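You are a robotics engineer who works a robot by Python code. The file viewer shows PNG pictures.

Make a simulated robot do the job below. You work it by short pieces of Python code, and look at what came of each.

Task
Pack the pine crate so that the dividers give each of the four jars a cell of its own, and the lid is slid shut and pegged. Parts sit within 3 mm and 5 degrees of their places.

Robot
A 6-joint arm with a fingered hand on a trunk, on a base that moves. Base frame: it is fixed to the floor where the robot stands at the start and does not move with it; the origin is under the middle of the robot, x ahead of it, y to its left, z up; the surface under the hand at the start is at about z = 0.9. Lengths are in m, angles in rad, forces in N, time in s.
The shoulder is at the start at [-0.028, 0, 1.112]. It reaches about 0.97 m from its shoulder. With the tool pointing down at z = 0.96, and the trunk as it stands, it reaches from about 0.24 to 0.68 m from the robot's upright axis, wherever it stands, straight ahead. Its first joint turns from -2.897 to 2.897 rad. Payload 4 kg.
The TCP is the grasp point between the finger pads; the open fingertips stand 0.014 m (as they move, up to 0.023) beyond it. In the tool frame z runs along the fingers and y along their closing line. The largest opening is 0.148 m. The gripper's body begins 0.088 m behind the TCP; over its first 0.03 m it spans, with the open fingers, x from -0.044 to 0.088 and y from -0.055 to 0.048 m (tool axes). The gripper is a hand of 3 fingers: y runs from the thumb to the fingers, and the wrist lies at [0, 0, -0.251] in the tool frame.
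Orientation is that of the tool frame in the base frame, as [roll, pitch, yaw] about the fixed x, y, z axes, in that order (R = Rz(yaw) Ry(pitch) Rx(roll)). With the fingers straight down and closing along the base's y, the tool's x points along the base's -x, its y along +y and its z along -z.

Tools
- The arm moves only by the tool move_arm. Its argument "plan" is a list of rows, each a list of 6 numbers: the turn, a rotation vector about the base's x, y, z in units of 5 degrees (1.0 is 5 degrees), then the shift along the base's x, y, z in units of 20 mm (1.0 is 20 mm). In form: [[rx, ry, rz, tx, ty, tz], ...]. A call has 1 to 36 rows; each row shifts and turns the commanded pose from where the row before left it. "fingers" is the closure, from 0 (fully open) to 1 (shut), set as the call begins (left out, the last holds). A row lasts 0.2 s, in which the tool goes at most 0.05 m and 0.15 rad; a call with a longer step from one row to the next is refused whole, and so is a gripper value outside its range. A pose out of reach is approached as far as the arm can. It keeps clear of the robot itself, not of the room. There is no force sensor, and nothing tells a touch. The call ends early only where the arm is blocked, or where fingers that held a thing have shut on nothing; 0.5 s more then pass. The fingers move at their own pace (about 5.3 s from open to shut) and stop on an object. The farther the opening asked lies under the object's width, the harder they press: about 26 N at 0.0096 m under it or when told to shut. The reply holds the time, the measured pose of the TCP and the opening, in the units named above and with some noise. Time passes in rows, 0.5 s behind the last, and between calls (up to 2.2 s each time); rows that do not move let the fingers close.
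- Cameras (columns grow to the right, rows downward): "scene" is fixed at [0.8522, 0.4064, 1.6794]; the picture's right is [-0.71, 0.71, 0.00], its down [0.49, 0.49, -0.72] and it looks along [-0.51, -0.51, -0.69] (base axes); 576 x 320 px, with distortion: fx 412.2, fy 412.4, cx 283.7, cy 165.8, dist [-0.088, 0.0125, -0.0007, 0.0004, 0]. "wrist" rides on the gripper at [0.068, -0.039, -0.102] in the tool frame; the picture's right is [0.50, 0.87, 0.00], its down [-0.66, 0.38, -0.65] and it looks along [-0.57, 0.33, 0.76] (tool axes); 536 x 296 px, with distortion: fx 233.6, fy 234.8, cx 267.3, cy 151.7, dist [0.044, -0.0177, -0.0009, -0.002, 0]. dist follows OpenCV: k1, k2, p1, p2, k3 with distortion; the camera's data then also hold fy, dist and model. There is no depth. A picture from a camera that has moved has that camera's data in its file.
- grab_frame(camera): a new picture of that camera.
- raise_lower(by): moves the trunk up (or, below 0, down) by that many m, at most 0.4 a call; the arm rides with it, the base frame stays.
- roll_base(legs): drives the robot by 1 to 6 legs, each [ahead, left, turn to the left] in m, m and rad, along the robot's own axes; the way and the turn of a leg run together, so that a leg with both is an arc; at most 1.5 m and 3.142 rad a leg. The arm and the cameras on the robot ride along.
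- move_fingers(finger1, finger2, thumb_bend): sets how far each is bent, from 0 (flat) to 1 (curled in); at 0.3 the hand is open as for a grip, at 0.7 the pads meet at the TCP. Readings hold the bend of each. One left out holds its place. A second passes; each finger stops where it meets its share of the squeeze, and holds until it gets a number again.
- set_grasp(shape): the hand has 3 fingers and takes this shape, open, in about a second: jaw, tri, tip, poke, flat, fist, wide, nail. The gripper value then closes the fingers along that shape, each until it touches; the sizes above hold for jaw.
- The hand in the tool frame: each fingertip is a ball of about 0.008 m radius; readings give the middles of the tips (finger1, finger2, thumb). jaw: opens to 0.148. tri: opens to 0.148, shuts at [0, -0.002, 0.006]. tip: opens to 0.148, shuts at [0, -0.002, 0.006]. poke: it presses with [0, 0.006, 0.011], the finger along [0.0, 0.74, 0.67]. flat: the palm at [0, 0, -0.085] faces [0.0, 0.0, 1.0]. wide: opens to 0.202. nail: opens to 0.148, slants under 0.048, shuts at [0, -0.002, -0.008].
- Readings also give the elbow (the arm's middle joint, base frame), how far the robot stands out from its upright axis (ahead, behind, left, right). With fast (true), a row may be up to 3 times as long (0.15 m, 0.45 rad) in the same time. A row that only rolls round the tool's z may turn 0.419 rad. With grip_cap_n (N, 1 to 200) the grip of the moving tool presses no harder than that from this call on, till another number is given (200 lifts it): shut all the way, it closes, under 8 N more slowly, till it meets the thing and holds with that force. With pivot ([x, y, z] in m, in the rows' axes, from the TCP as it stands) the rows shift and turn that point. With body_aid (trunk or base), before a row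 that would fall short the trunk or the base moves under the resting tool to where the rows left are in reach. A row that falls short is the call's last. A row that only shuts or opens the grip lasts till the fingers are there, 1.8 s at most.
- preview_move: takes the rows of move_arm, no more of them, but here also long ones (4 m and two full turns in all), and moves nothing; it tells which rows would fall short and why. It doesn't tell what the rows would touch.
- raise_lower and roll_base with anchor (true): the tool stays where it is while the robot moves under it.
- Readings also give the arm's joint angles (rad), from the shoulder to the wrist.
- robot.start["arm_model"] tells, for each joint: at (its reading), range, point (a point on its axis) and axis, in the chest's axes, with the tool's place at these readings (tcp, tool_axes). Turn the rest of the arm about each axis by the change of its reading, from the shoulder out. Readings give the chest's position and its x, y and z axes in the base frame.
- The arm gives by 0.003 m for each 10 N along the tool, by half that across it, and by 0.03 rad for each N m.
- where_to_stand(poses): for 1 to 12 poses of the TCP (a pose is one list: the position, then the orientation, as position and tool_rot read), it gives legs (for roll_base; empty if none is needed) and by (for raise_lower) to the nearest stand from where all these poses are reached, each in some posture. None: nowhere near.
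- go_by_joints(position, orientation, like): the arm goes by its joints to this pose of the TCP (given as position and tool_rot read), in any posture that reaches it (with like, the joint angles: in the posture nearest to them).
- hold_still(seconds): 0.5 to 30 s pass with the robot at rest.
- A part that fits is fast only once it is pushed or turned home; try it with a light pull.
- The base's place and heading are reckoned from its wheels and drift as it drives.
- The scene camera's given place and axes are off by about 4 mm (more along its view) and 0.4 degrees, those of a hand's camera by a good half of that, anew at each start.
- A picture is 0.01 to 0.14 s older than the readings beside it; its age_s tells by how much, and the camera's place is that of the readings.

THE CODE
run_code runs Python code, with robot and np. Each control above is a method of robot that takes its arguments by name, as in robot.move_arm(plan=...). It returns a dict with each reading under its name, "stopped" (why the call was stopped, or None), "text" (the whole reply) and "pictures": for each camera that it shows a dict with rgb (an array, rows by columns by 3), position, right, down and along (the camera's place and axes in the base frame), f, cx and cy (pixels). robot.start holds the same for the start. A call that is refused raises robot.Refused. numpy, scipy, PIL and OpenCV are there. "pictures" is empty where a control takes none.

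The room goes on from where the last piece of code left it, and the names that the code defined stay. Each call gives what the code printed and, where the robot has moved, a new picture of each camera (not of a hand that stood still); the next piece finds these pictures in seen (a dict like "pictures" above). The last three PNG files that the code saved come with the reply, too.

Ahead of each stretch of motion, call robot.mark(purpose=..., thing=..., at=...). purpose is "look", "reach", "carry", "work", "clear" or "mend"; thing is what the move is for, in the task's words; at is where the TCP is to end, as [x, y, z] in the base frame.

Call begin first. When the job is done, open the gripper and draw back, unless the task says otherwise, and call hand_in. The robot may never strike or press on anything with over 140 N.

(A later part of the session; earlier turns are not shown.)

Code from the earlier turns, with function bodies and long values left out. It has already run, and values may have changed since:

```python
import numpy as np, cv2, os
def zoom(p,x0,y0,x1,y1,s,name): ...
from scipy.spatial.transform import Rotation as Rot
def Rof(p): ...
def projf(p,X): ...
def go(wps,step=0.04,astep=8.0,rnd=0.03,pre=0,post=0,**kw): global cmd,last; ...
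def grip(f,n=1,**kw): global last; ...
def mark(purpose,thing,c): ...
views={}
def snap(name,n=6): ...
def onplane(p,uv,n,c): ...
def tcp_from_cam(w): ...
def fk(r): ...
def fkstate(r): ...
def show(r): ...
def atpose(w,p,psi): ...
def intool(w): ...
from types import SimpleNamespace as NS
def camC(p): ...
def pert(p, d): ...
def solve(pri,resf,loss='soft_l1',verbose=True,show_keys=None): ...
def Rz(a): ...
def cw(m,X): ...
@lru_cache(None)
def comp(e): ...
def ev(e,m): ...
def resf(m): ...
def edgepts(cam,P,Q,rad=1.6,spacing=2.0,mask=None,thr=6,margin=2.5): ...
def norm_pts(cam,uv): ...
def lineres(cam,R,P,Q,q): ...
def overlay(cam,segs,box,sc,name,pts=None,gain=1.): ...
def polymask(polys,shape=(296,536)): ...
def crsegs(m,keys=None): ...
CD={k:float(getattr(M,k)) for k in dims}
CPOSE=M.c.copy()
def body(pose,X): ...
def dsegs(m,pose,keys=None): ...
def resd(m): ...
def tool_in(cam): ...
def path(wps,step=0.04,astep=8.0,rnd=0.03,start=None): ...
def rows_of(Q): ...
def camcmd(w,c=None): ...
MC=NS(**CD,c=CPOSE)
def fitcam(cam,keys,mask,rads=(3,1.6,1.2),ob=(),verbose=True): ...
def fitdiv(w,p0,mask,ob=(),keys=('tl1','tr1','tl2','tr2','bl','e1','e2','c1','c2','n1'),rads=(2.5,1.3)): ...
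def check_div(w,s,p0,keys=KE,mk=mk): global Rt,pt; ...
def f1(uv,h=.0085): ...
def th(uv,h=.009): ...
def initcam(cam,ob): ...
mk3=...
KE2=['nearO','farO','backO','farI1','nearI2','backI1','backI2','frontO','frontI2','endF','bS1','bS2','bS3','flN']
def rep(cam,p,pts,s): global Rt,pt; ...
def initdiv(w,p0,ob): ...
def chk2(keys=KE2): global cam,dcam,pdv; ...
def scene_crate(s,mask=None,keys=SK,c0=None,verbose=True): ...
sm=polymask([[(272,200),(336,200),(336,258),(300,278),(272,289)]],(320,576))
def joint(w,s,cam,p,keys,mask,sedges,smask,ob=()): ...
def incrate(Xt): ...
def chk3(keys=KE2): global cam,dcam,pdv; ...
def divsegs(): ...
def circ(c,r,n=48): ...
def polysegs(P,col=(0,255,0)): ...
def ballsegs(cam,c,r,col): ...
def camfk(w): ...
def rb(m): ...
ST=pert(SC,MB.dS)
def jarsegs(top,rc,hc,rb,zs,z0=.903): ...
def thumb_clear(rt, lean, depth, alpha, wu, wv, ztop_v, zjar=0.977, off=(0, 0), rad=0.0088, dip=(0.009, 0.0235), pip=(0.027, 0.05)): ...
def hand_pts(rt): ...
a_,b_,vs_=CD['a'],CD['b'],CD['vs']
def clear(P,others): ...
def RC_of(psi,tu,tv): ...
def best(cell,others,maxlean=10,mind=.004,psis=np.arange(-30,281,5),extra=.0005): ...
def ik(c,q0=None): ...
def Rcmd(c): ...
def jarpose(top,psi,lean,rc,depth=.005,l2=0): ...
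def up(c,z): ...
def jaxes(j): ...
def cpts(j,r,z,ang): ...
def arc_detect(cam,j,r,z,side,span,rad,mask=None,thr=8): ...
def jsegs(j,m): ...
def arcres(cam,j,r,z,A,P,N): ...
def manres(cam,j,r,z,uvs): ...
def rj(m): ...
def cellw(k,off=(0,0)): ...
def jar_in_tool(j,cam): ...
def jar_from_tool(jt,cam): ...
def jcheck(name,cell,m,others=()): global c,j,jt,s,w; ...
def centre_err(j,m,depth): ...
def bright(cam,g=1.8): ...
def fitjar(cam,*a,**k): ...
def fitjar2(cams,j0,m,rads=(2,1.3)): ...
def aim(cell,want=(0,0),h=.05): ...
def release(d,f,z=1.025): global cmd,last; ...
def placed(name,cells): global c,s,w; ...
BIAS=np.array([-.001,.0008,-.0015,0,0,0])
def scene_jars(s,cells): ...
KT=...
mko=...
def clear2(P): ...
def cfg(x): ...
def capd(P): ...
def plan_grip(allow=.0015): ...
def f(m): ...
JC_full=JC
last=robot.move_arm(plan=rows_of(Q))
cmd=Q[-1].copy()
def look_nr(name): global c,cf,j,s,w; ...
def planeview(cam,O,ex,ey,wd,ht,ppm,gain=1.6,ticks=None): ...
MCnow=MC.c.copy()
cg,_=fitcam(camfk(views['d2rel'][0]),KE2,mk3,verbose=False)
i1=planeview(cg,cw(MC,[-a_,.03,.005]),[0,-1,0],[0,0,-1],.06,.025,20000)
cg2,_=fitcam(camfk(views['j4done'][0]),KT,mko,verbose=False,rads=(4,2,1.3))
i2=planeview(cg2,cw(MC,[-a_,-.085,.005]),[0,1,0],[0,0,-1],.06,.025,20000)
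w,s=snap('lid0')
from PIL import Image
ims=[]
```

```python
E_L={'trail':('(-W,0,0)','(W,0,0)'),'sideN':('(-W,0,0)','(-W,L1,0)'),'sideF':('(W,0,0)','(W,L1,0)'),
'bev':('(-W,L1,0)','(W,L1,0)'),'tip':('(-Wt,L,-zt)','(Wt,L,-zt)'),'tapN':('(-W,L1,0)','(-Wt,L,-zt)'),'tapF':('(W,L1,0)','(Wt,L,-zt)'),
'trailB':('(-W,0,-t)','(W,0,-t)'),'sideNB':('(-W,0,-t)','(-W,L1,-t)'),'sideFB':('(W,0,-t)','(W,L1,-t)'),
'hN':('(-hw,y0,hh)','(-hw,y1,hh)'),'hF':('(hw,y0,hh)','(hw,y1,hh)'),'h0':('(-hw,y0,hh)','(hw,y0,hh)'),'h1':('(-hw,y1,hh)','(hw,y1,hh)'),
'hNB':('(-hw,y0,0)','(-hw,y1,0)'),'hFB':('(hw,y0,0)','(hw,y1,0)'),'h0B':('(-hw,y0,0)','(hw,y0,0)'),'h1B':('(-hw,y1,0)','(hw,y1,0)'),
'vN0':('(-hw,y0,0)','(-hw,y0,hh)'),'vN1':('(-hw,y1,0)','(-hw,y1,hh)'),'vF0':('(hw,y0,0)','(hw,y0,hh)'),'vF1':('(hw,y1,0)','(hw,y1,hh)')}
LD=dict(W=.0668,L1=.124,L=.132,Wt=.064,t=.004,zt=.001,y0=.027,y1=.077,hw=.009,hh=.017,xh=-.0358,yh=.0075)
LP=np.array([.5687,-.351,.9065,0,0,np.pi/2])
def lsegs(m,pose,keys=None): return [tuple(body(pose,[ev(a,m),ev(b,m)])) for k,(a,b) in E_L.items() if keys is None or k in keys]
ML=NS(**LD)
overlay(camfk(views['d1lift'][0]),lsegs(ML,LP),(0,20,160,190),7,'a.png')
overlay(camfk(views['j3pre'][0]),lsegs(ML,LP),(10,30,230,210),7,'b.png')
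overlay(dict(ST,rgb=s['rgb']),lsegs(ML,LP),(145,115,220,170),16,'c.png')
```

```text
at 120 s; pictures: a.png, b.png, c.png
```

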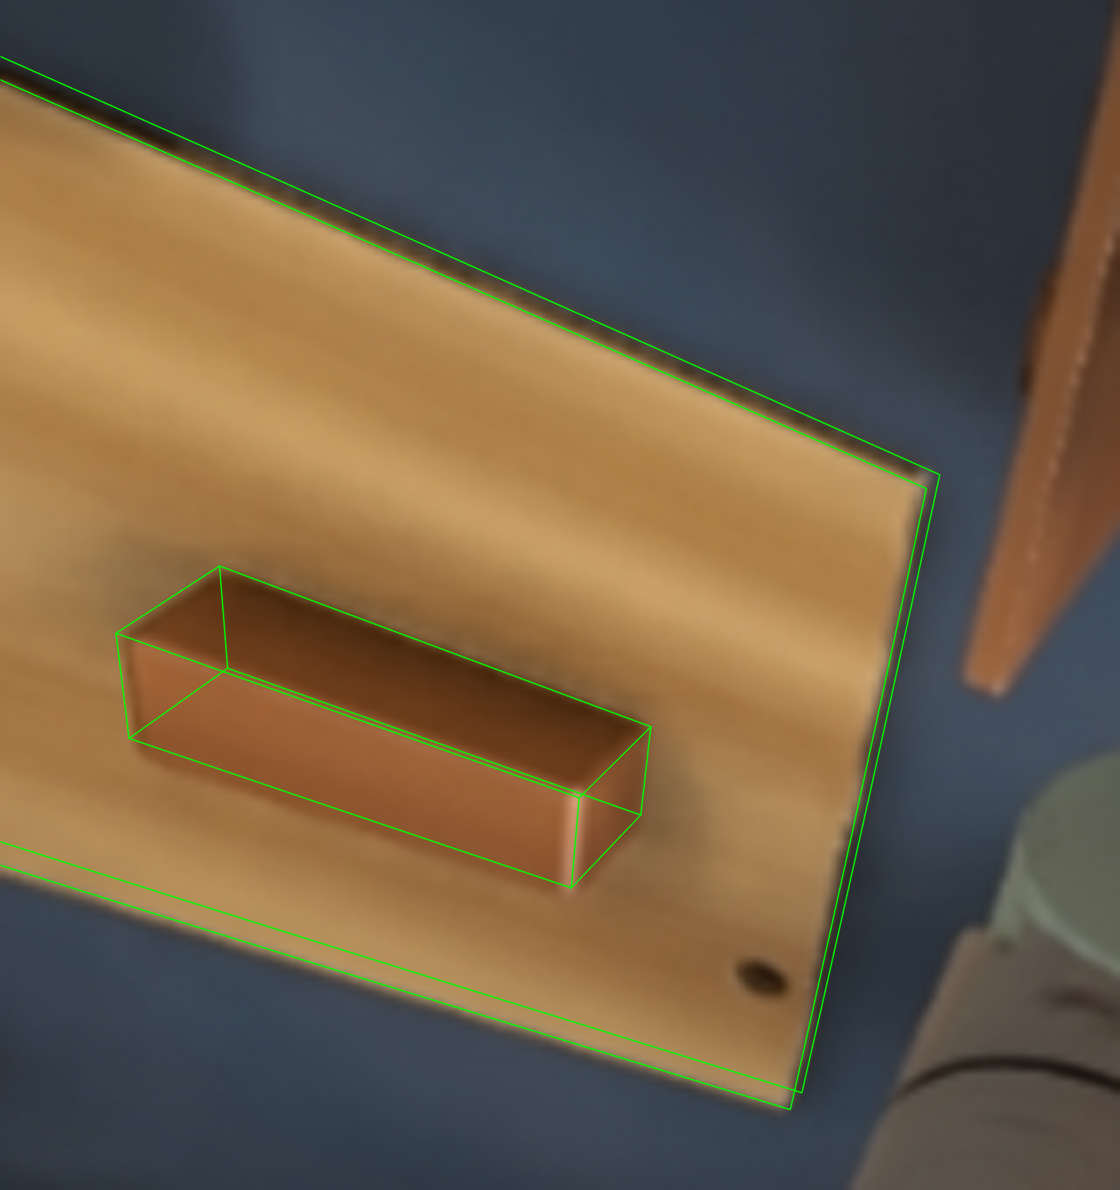

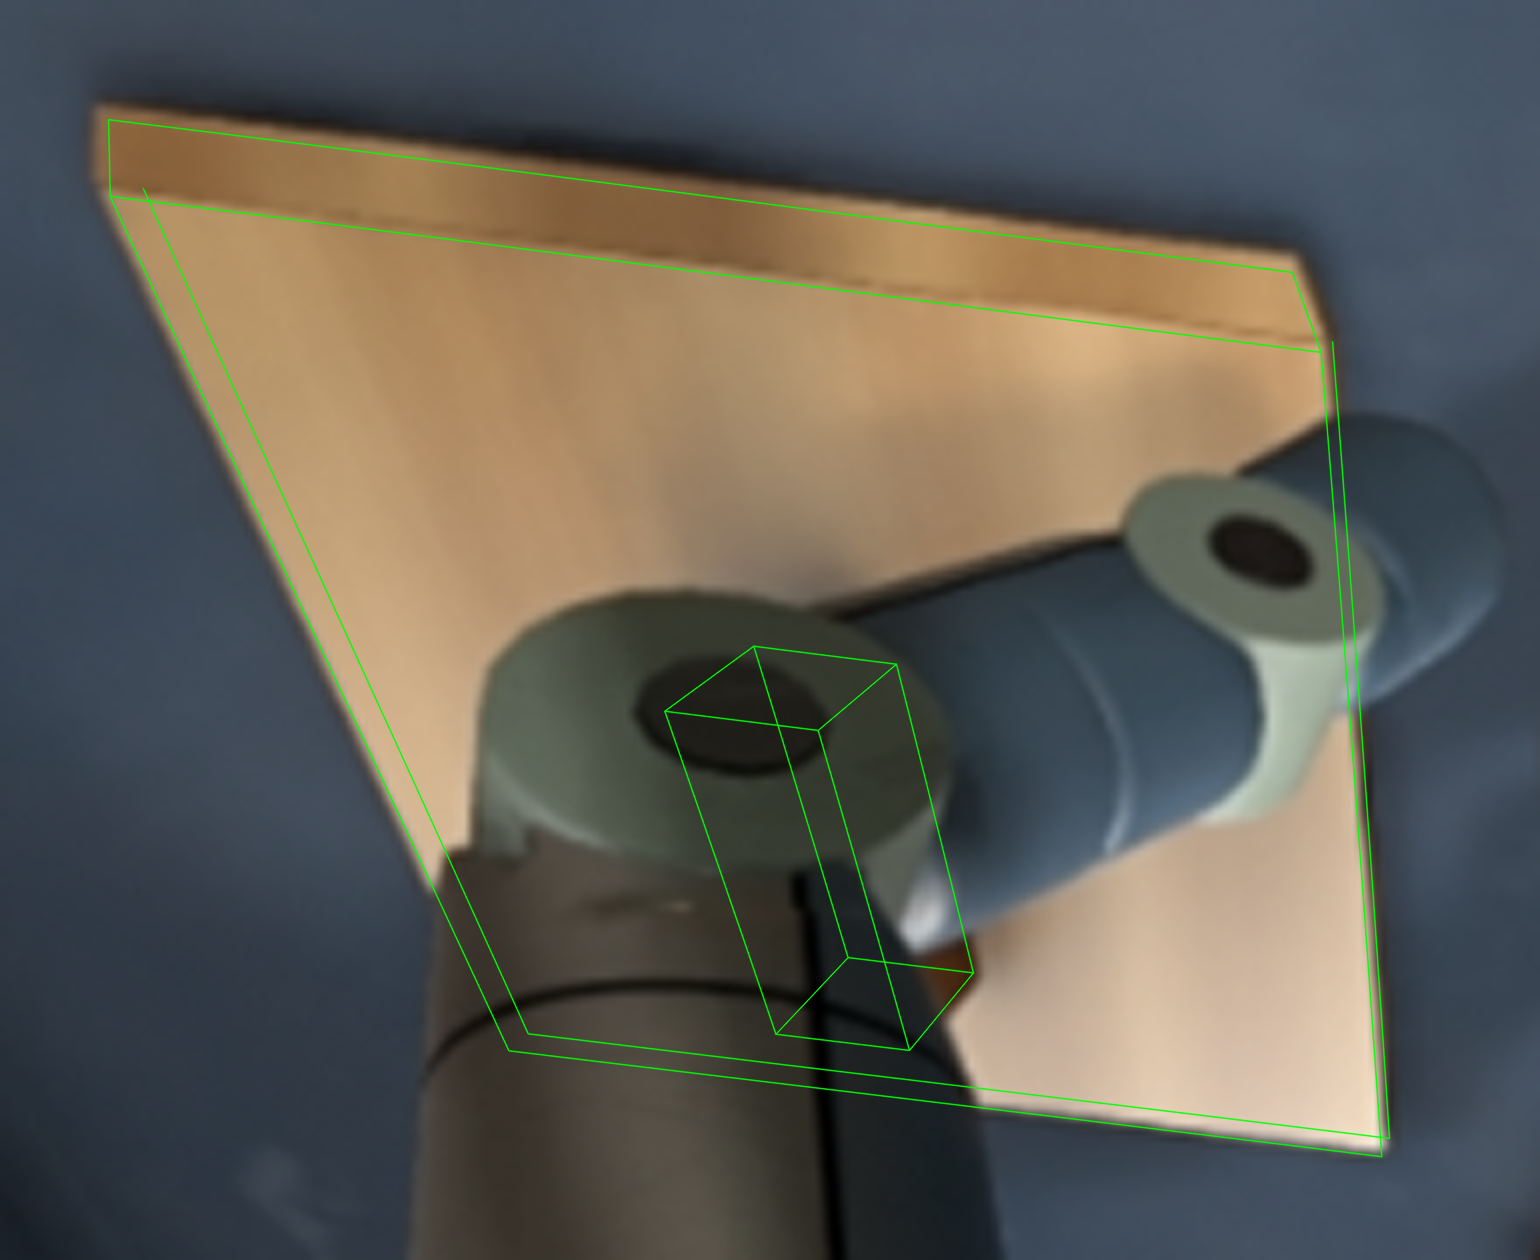

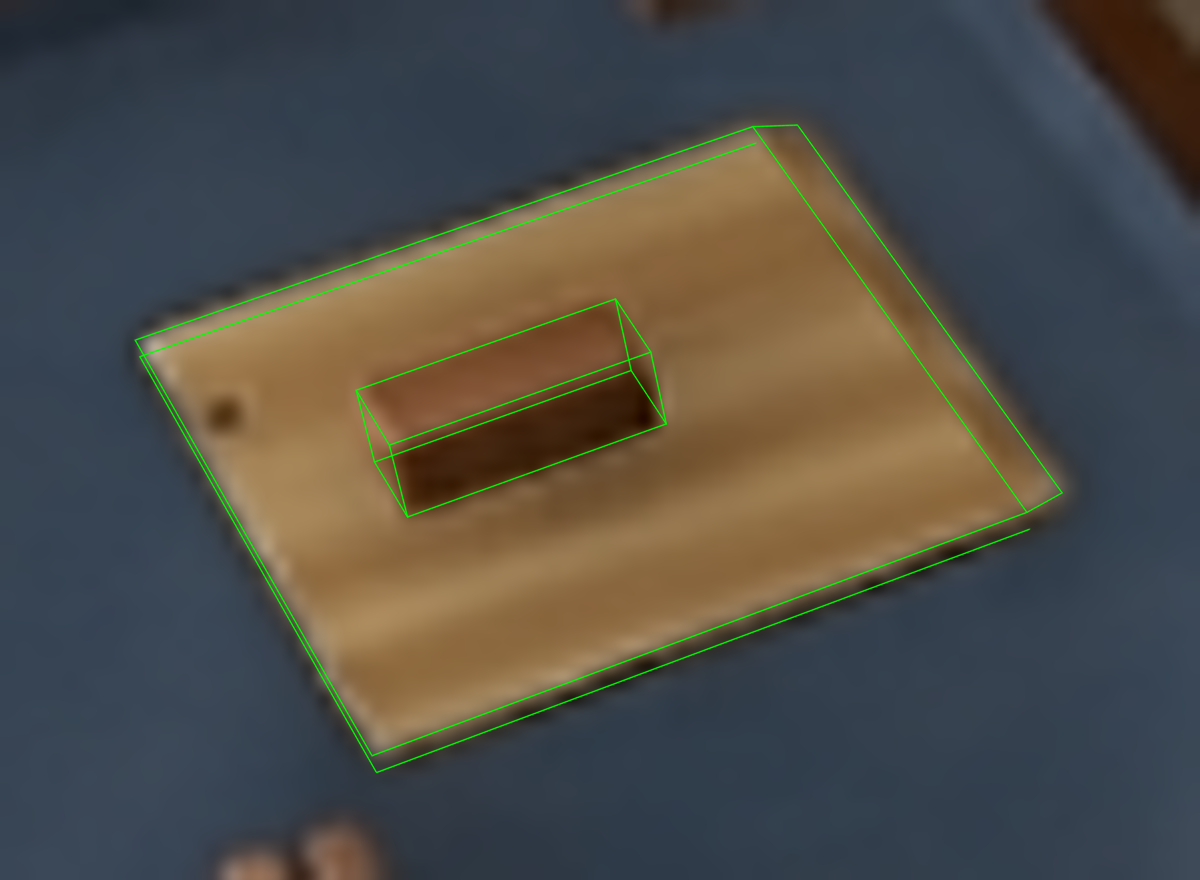

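```python
G=np.array([.5177,-.3458,.9245,180,0,0])
print(ik(G),ik([.47,.09,1.005,90,0,0]),ik([.47,.232,1.005,90,0,0]))
mark('reach','lid',G)
go([[.44,.17,1.055,146,4,-3],[.512,-.30,1.02,177,0,0],up(G+BIAS,.953)],rnd=[.04,.05],fingers=.66,grip_cap_n=26)
w,s=snap('Lpre')
overlay(camfk(w),lsegs(ML,LP),(0,0,536,296),3,'a.png')
```

```text
(array([ 0.435,  0.401,  1.91 ,  0.094,  0.702, -2.071]), np.float64(0.0)) (array([-0.588,  0.236,  1.913, -0.105,  0.874,  0.654]), np.float64(0.0)) (array([-0.814,  0.462,  1.571, -0.124,  1.012,  0.878]), np.float64(0.0))
18 rows
t 123.7 cmd [  0.5167  -0.345    0.953  180.       0.       0.    ] grip 0.0502 stopped None
  read-cmd [-1.9 -2.1  3.8] -0.44 [-0.06 -0.09]  fk-cmd [-0.2 -1.4  3.3] -0.28 [-0.13 -0.09]
  tips [[0.028, 0.0159, 0.0059], [-0.0276, 0.0166, 0.0067], [-0.0001, -0.0326, 0.0056]] q [0.44, 0.344, 0.0, 1.892, 0.084, 0.778, -2.059] chest [0.0158, -0.1612, 1.1155] [-0.263, 0.054]
at 124 s; pictures: scene, wrist, a.png
```

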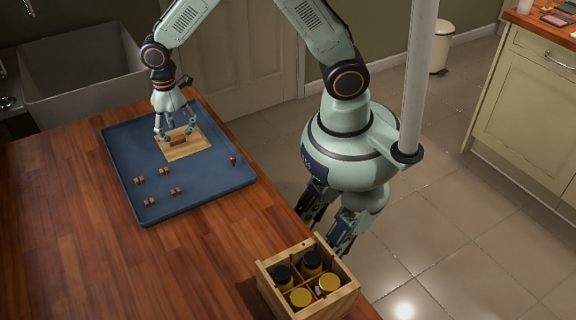

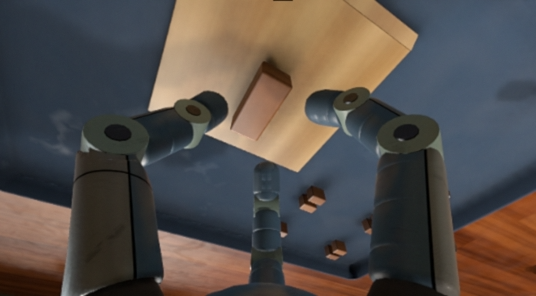

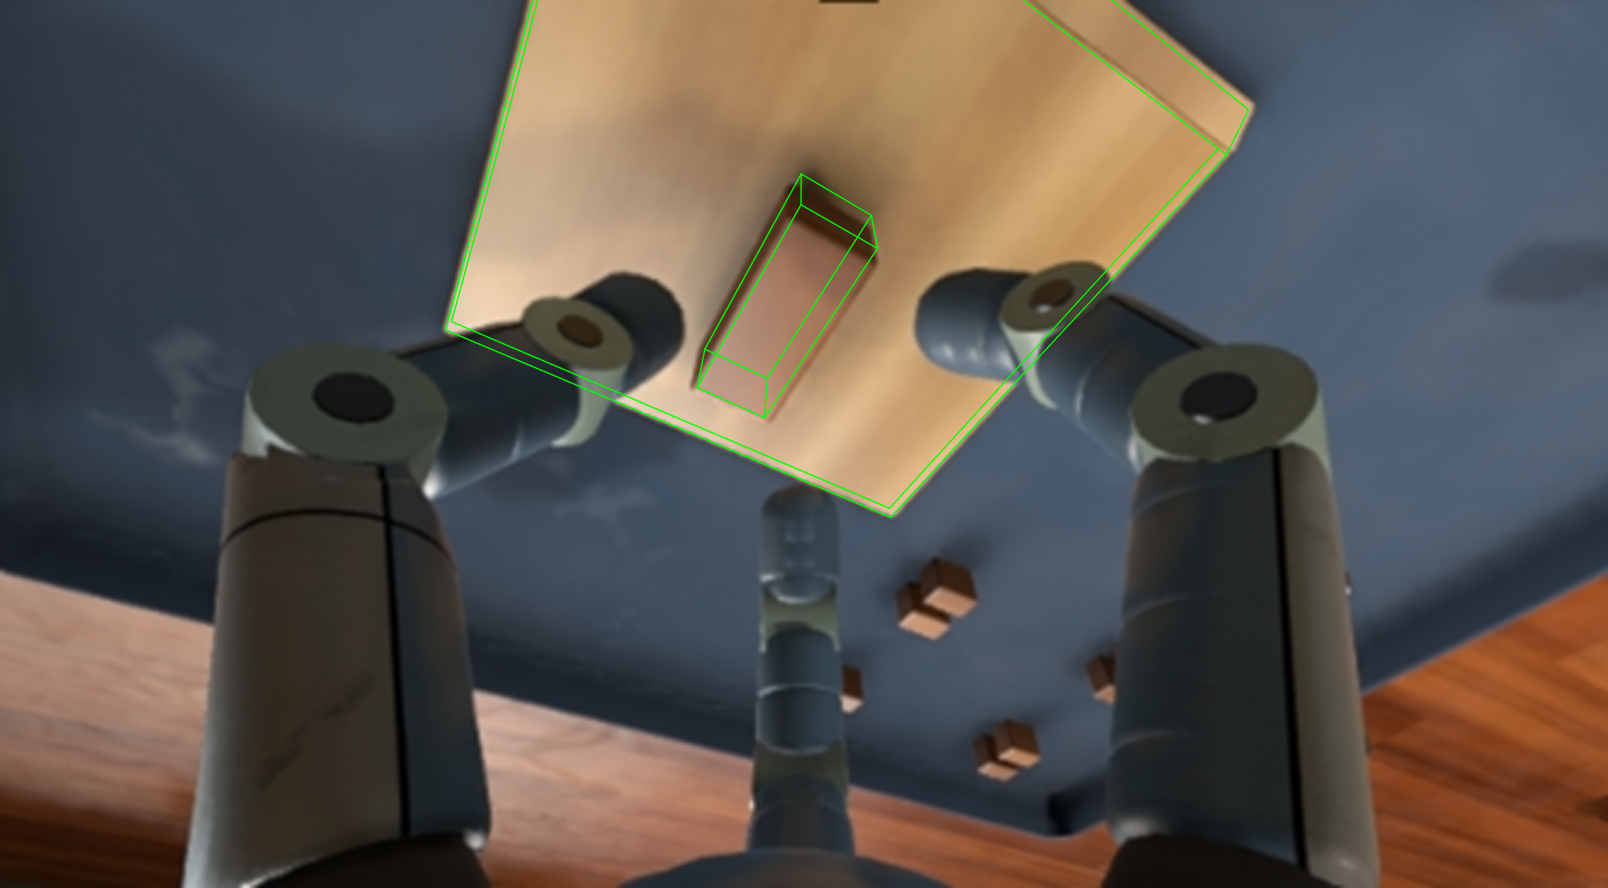

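```python
LD.update(y1=.075,hw=.010,hh=.018,L=.133)
mkL=polymask([[(60,296),(75,120),(130,110),(170,92),(210,85),(232,105),(215,140),(150,170),(165,296)],[(248,158),(285,158),(290,296),(245,296)],[(300,105),(315,84),(370,82),(445,120),(465,296),(365,296),(372,160),(330,135)]])
VL={'Lpre':(camfk(views['Lpre'][0]),['trail','sideN','sideF','tip','tapF','hF','h0','h1B','hNB'],mkL),
'd1lift':(camfk(views['d1lift'][0]),['sideN','sideF','trail','hN','hFB','vF1','hF'],None),
'j3pre':(camfk(views['j3pre'][0]),['sideN','sideF','trail','tip','tapN','tapF'],mkL),
'd2hover':(camfk(views['d2hover'][0]),['sideN','sideF','tip'],mkL),
'j1pre':(camfk(views['j1pre'][0]),['sideN','trail'],mkL),
'j2pre':(camfk(views['j2pre'][0]),['sideN','sideF','trail'],mkL),
'sc':(dict(ST,rgb=views['lid0'][1]['rgb']),['sideN','sideF','trail','tip','hFB','hN'],None)}
ML=NS(**LD);lp=LP.copy();ds={k:np.zeros(6) for k in VL}
for rad in(2.2,1.3):
    ED=[]
    for k,(c,keys,mk) in VL.items():
        c2=pert(c,ds[k])
        for e in keys:
            p=edgepts(c2,*lsegs(ML,lp,[e])[0],rad=rad,mask=mk)
            if len(p):ED.append((k,e,p,norm_pts(c2,p)))
    mp=lambda m:np.r_[m.p[:3],0,0,m.p[3]]
    def f(m):
        cs={k:pert(VL[k][0],getattr(m,'d'+k)) for k in VL};Rs={k:Rof(c) for k,c in cs.items()}
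        return np.concatenate([lineres(cs[k],Rs[k],*lsegs(m,mp(m),[e])[0],q)/.25/max(1,np.sqrt(len(q)/6)) for k,e,p,q in ED])
    pri={k:(v,.002) for k,v in LD.items()};pri['zt']=(.001,.0005);pri['p']=(LP[[0,1,2,5]],np.array([.004,.004,.002,.03]))
    for k in VL:pri['d'+k]=(np.zeros(6),np.array([.0006]*3+[.002]*3)*(.3 if k=='Lpre' else 3 if k=='sc' else 1))
    m,res=solve(pri,f,loss='cauchy',verbose=rad<2)
    ML=NS(**{k:getattr(m,k) for k in LD});lp=mp(m);ds={k:getattr(m,'d'+k) for k in VL}
overlay(pert(VL['Lpre'][0],ds['Lpre']),lsegs(ML,lp),(140,0,430,180),6,'a.png',pts=np.concatenate([e[2] for e in ED if e[0]=='Lpre']))
zoom(w,220,45,305,150,10,'b.png');zoom(w,360,0,430,70,14,'c.png')
```

```text
W 0.0671 +- 0.0001
L1 0.1252 +- 0.0004
L 0.1327 +- 0.0002
Wt 0.0642 +- 0.0002
t 0.004 +- 0.002
zt 0.001 +- 0.0002
y0 0.0266 +- 0.0002
y1 0.0745 +- 0.0001
hw 0.0107 +- 0.0001
hh 0.017 +- 0.0002
xh -0.0358 +- 0.002
yh 0.0075 +- 0.002
p [ 0.5683 -0.35    0.9074  1.5718] +- [0.0002 0.0003 0.0003 0.001 ]
dLpre [-0.     -0.     -0.      0.0056 -0.     -0.0002] +- [0.0002 0.0002 0.0002 0.0017 0.0006 0.0006]
dd1lift [-0.0005  0.0001 -0.0008 -0.0011 -0.0017 -0.0008] +- [0.0006 0.0004 0.0008 0.0018 0.0022 0.0015]
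dj3pre [ 0.0002 -0.      0.0004  0.0028 -0.0026 -0.    ] +- [0.0004 0.0004 0.0005 0.0017 0.0018 0.0013]
dd2hover [ 0.0002  0.0004  0.0001 -0.0009 -0.0017 -0.0003] +- [0.0005 0.0004 0.0005 0.0013 0.0021 0.0014]
dj1pre [ 0.0003  0.     -0.      0.0001 -0.0005  0.0017] +- [0.0004 0.0006 0.0006 0.002  0.0019 0.0015]
dj2pre [ 0.0001 -0.0053  0.0029  0.0316  0.0002  0.0007] +- [0.0004 0.001  0.0005 0.0042 0.0018 0.0015]
dsc [-0.0004 -0.0002 -0.0006 -0.0002  0.001   0.0008] +- [0.0018 0.0016 0.0019 0.0015 0.0031 0.0026]
rms 0.32417725650723356 n 1195
at 124 s; pictures: a.png, b.png, c.png
```

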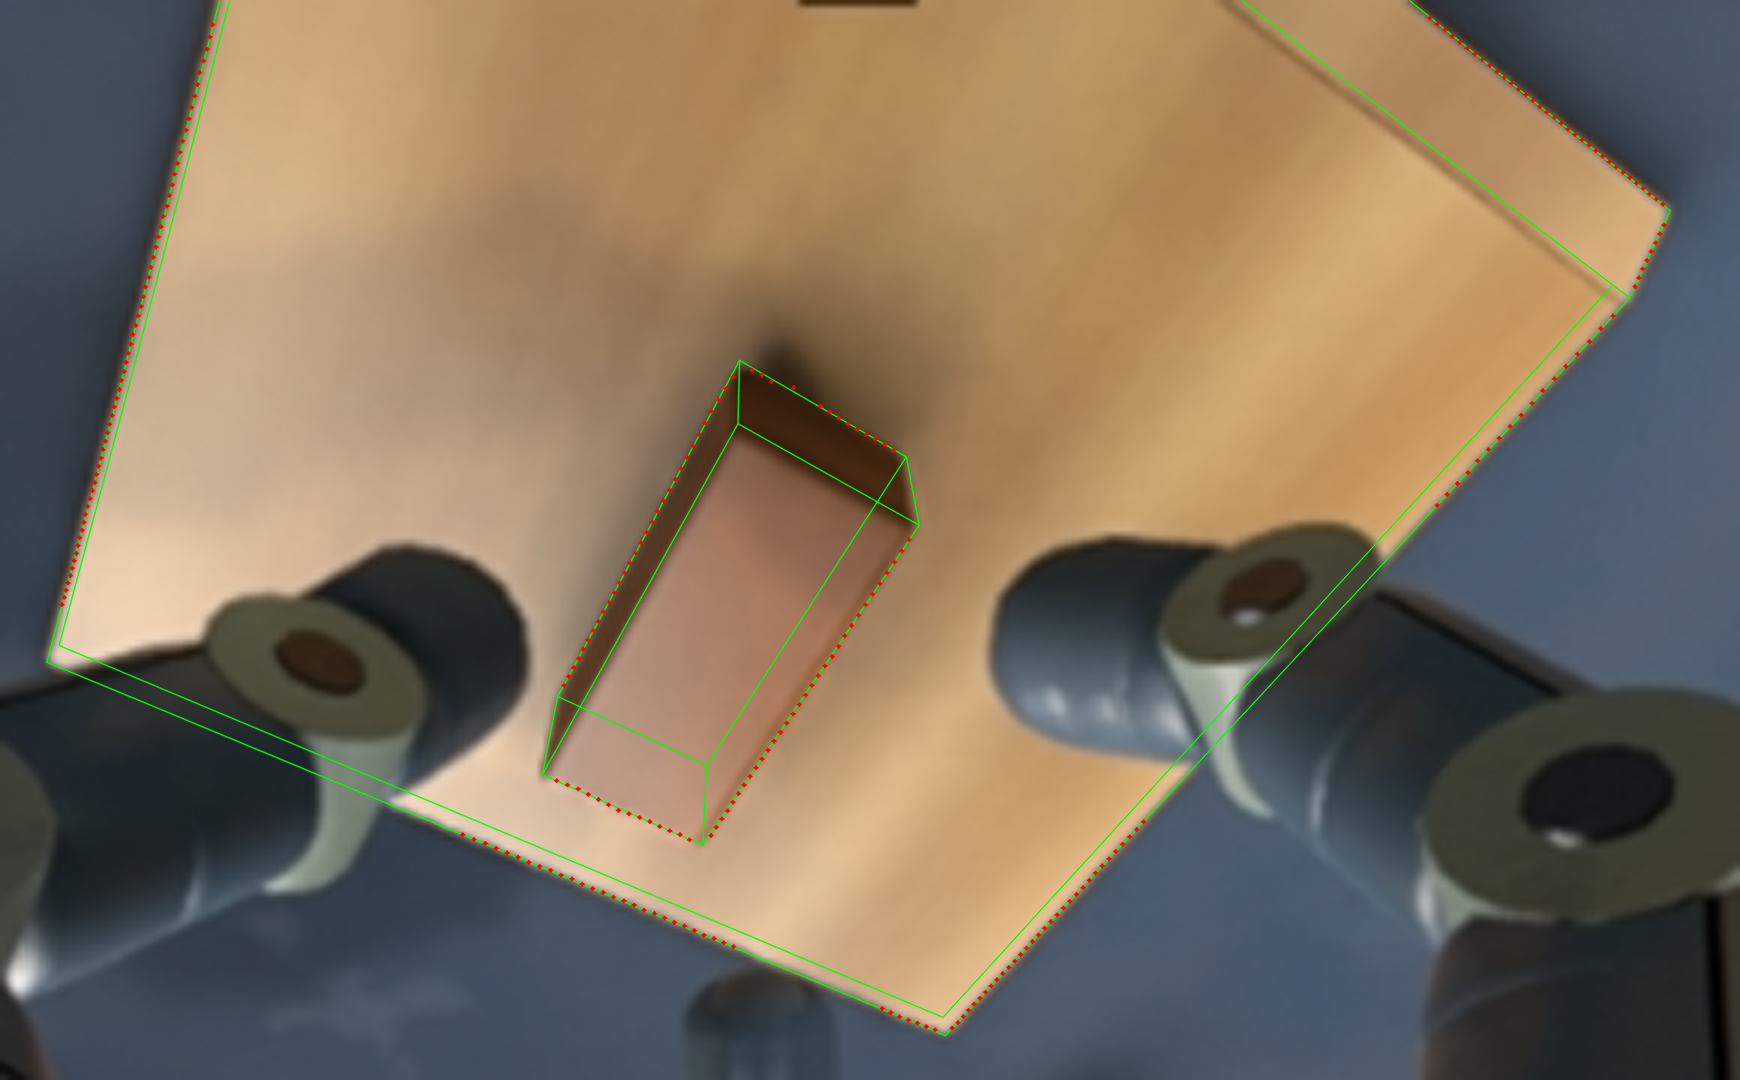

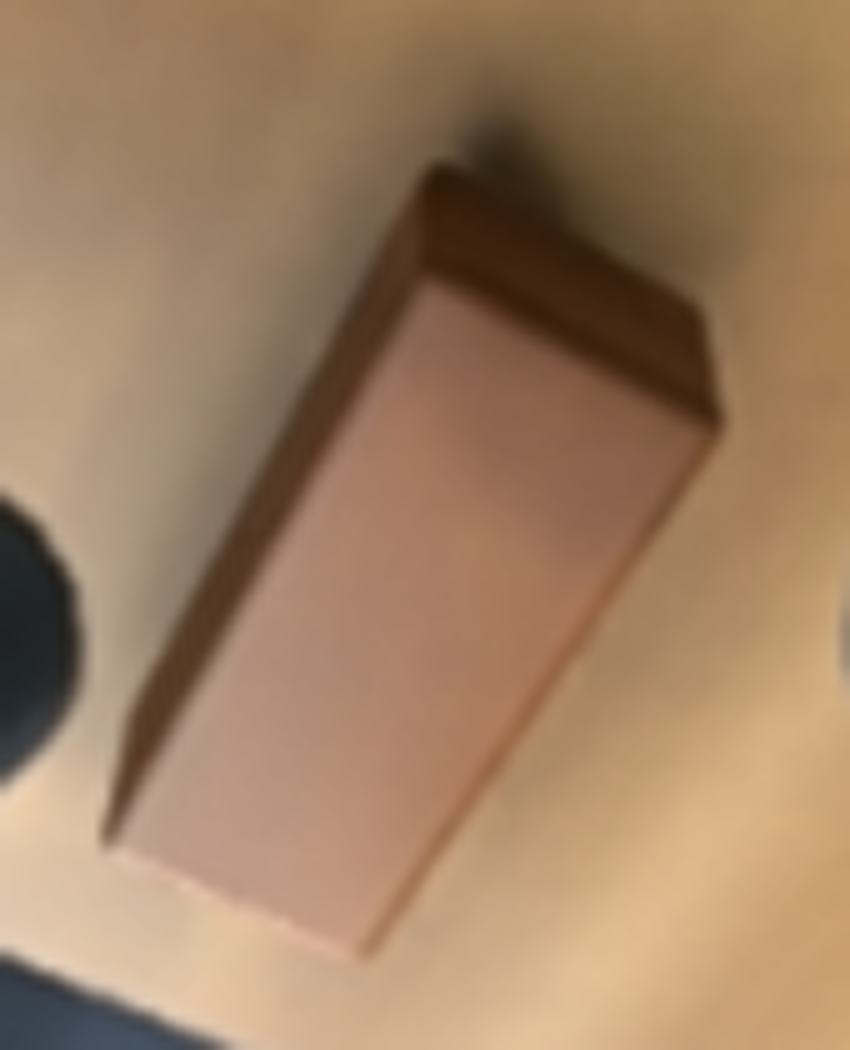

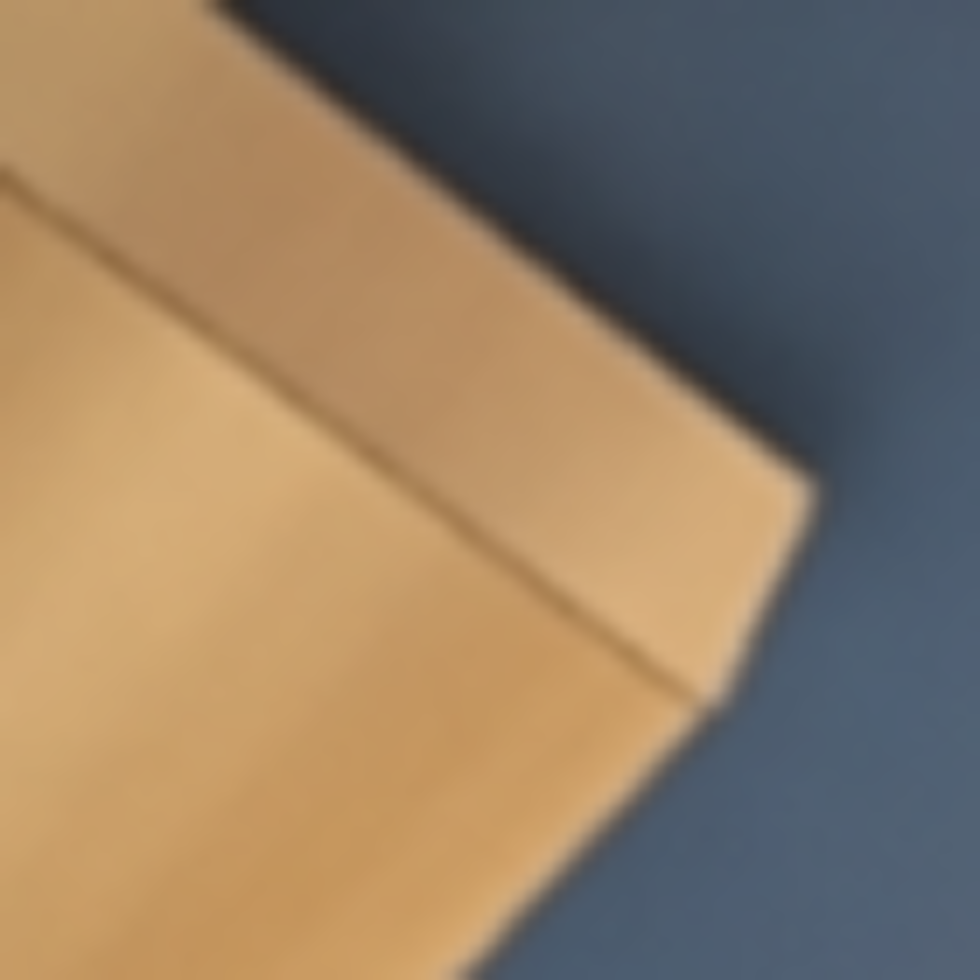

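```python
LD.update(W=.0670,L1=.1245,L=.1326,Wt=.0641,y0=.0266,y1=.0745,hw=.0108,hh=.0172);ML=NS(**LD)
LP=np.array([.5683,-.3507,.9072,0,0,1.5718])
go([[.5177,-.3432,.9225,180.3,0,0]],step=.02)
w,s=snap('Llow')
def fitlid(cam,pose,keys,mask,rads=(3,1.6,1.2),sg=[.003]*3+[.02]*3,ob=(),verbose=True):
    d=np.zeros(6);ctr=np.array([0,.05,.01])
    def mk(d):
        R=Rot.from_rotvec(d[3:])*Rot.from_rotvec(pose[3:]);return np.r_[body(pose,ctr)+d[:3]-R.apply(ctr),R.as_rotvec()]
    R=Rof(cam)
    for rad in rads:
        ED=[]
        for e in keys:
            p=edgepts(cam,*lsegs(ML,mk(d),[e])[0],rad=rad,mask=mask)
            if len(p):ED.append((e,p,norm_pts(cam,p)))
        f=lambda m:np.concatenate([lineres(cam,R,*lsegs(ML,mk(m.d),[e])[0],q)/.25/max(1,np.sqrt(len(q)/6)) for e,p,q in ED]+[(projf(cam,body(mk(m.d),ev(e,ML)))[0]-uv)/.3 for e,uv in ob])
        m,res=solve({'d':(np.zeros(6),np.array(sg))},f,loss='soft_l1',verbose=verbose and rad==rads[-1]);d=m.d
    return mk(d),np.concatenate([e[1] for e in ED])
KL=['trail','sideN','sideF','tip','tapF','hF','h0','h1B','hNB']
c=camfk(w);lp,pts=fitlid(c,LP,KL,mkL,sg=[.003]*3+[.003,.003,.02])
p,R=tool_in(c);print('handle centre in tool',R.T@(body(lp,[0,.0505,0])-p))
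overlay(c,lsegs(ML,lp),(0,0,536,296),3,'a.png',pts=pts)
```

```text
4 rows
t 124.9 cmd [  0.5177  -0.3432   0.9225 180.3      0.       0.    ] grip 0.0502 stopped None
  read-cmd [ 0.2 -1.8  0.6] -0.16 [-0.23 -0.09]  fk-cmd [ 0.5 -1.6  1.3] -0.12 [-0.16 -0.09]
  tips [[0.028, 0.0159, 0.0059], [-0.0276, 0.0166, 0.0067], [-0.0001, -0.0326, 0.0056]] q [0.431, 0.403, 0.0, 1.908, 0.089, 0.703, -2.066] chest [0.0158, -0.1614, 1.1155] [-0.263, 0.054]
d [ 0.0003  0.0002 -0.0003 -0.0018  0.0023  0.0007] +- [0.0001 0.     0.0001 0.0014 0.0013 0.0011]
rms 0.5656891177505068 n 300
handle centre in tool [ 0.0001 -0.0058  0.017 ]
at 125 s; pictures: scene, wrist, a.png
```

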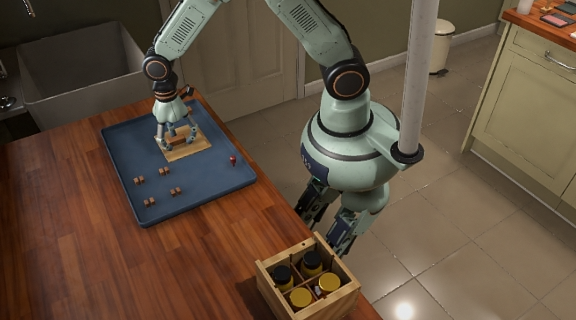

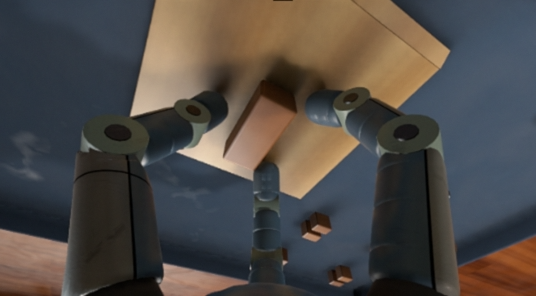

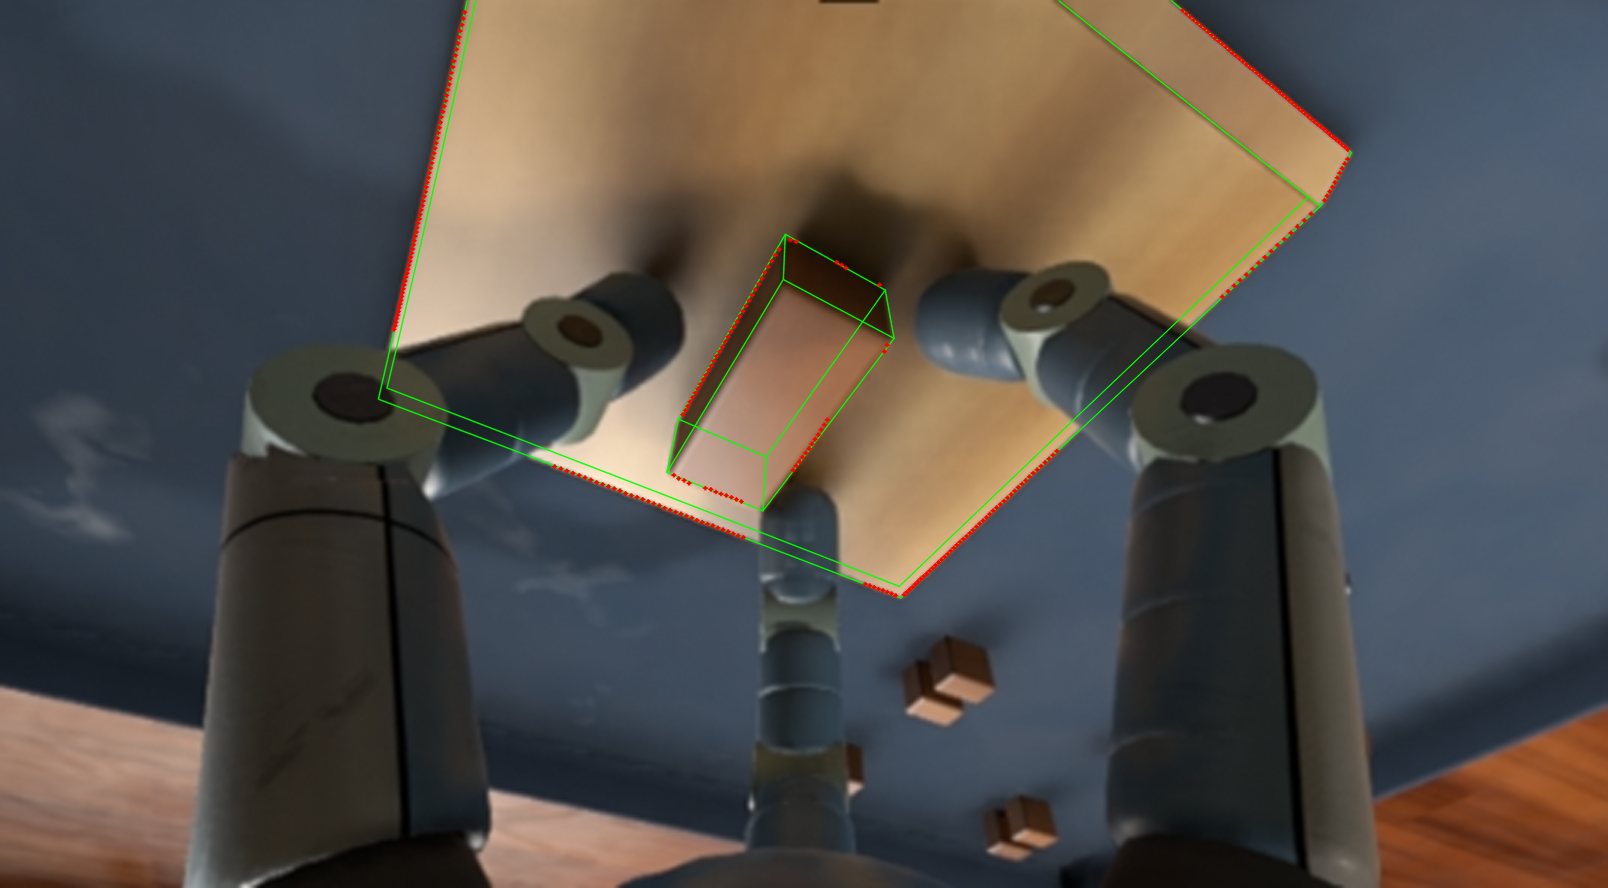

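```python
grip(1.0,grip_cap_n=18)
w,s=snap('Lgrip')
mkG=polymask([[(60,296),(80,120),(130,110),(175,98),(225,90),(245,108),(232,140),(165,175),(175,296)],[(248,145),(285,145),(290,296),(245,296)],[(285,108),(300,88),(360,88),(440,120),(465,296),(355,296),(358,165),(315,138)]])
KG=['trail','sideN','sideF','tip','tapF']
c=camfk(w);lp,pts=fitlid(c,lp,KG,mkG,rads=(5,3,1.6,1.2),sg=[.003]*3+[.05]*3)
def lid_in_tool(c,lp):
    p,R=tool_in(c);Rl=R.T@Rot.from_rotvec(lp[3:]).as_matrix();o=R.T@(lp[:3]-p)
    print('handle centre in tool',R.T@(body(lp,[0,.0505,0])-p),'rot dev deg',np.degrees(Rot.from_matrix(Rl@np.array([[0,1,0],[1,0,0],[0,0,-1.]])).as_rotvec()).round(2))
    return np.r_[o,Rot.from_matrix(Rl).as_rotvec()]
LT=lid_in_tool(c,lp)
overlay(c,lsegs(ML,lp),(0,0,536,296),3,'a.png',pts=pts)
```

```text
t 126.6 cmd [  0.5177  -0.3432   0.9225 180.3      0.       0.    ] grip 0.0266 stopped None
  read-cmd [ 0.4 -1.8  1.1] -0.16 [-0.11 -0.15]  fk-cmd [ 0.5 -1.9  2.1] -0.09 [-0.09 -0.21]
  tips [[0.0064, 0.0103, 0.0011], [-0.0069, 0.0107, 0.0008], [0.0004, -0.0218, 0.0063]] q [0.431, 0.401, 0.0, 1.909, 0.087, 0.702, -2.065] chest [0.0158, -0.1613, 1.1155] [-0.263, 0.054]
d [ 0.     -0.0002  0.0019  0.0197  0.0007  0.0095] +- [0.0001 0.0001 0.0001 0.0036 0.0019 0.0016]
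rms 0.17292474492789864 n 221
handle centre in tool [ 0.0001 -0.0055  0.0158] rot dev deg [-1.23  0.08 -0.43]
at 127 s; pictures: scene, wrist, a.png
```

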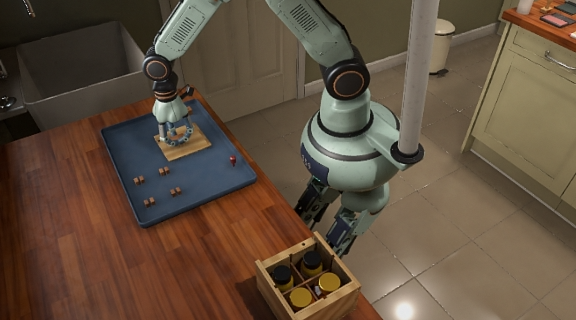

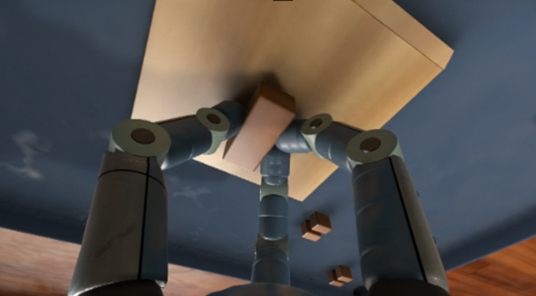

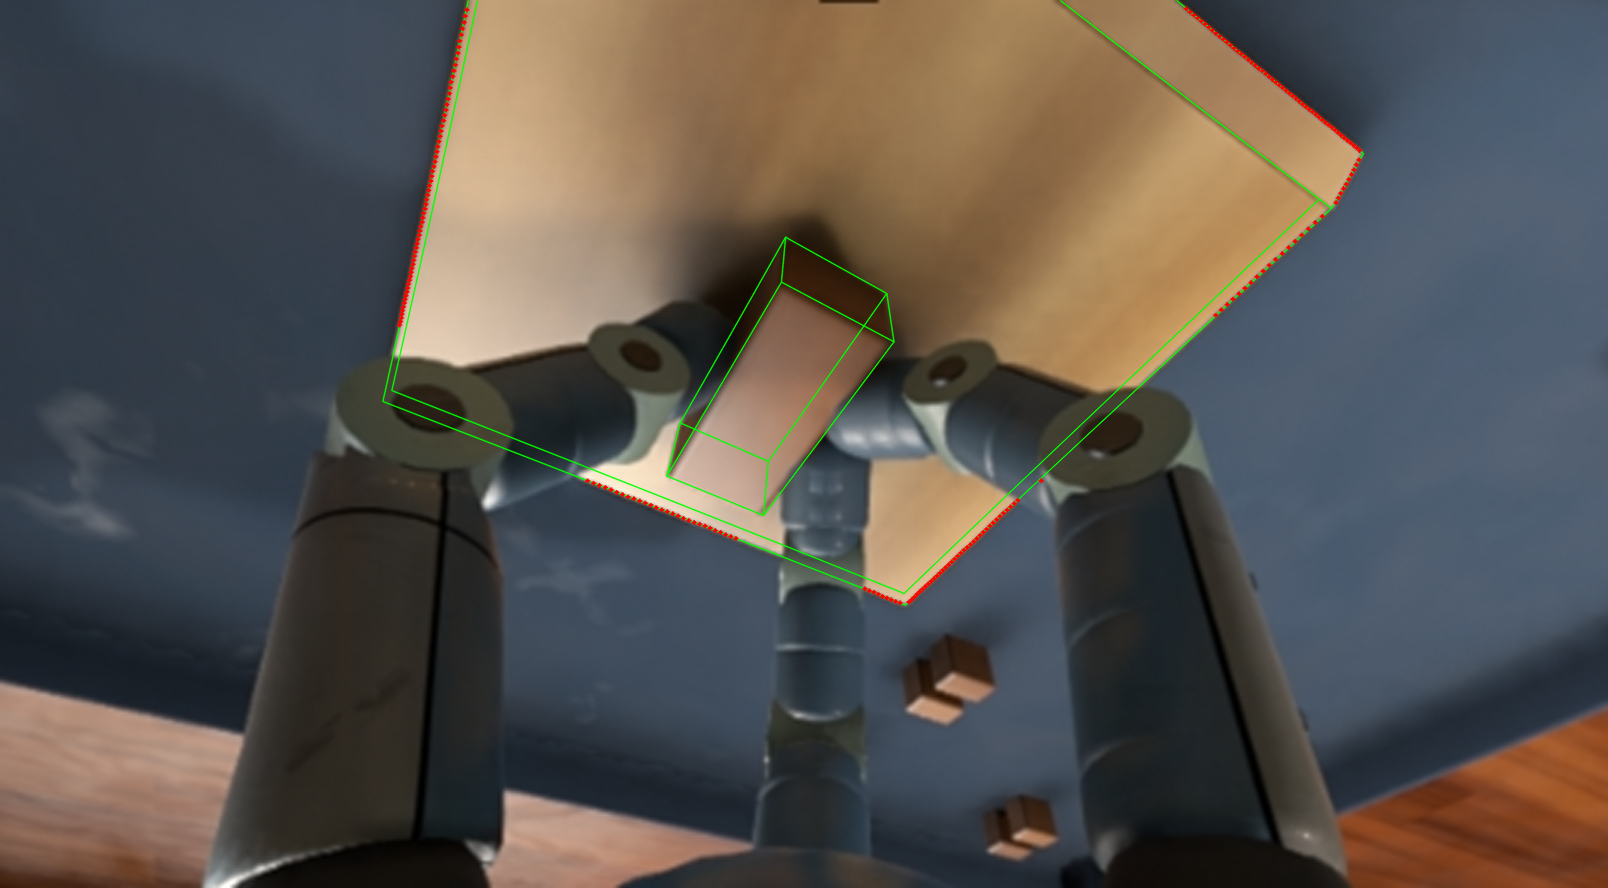

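```python
mark('carry','lid',[.4697,.092,1.003])
go([up(cmd,.945)],step=.02)
w,s=snap('Llift')
c=camfk(w)
def compose(p,R,X): return np.r_[p+R@X[:3],(Rot.from_matrix(R)*Rot.from_rotvec(X[3:])).as_rotvec()]
lp,pts=fitlid(c,compose(*tool_in(c),LT),KG,mkG,rads=(7,4,1.6,1.2),sg=[.003]*3+[.08]*3)
LT=lid_in_tool(c,lp)
overlay(c,lsegs(ML,lp),(0,0,536,296),3,'a.png',pts=pts)
```

```text
4 rows
t 127.9 cmd [  0.5177  -0.3432   0.945  180.3      0.       0.    ] grip 0.0257 stopped None
  read-cmd [-0.2 -2.3  3.8] -0.16 [-0.11 -0.09]  fk-cmd [-0.3 -1.9  2.2] -0.15 [-0.13 -0.04]
  tips [[0.0059, 0.0102, 0.0018], [-0.0069, 0.0107, 0.0008], [0.0004, -0.0218, 0.0063]] q [0.436, 0.36, 0.0, 1.897, 0.086, 0.757, -2.065] chest [0.0158, -0.1614, 1.1155] [-0.263, 0.054]
d [ 0.0002 -0.0006 -0.0002  0.0361 -0.0086 -0.0086] +- [0.0001 0.0002 0.0001 0.0039 0.0019 0.0017]
rms 0.19093198971370726 n 224
handle centre in tool [-0.0001 -0.0057  0.016 ] rot dev deg [-3.3  -0.43  0.05]
at 128 s; pictures: scene, wrist, a.png
```

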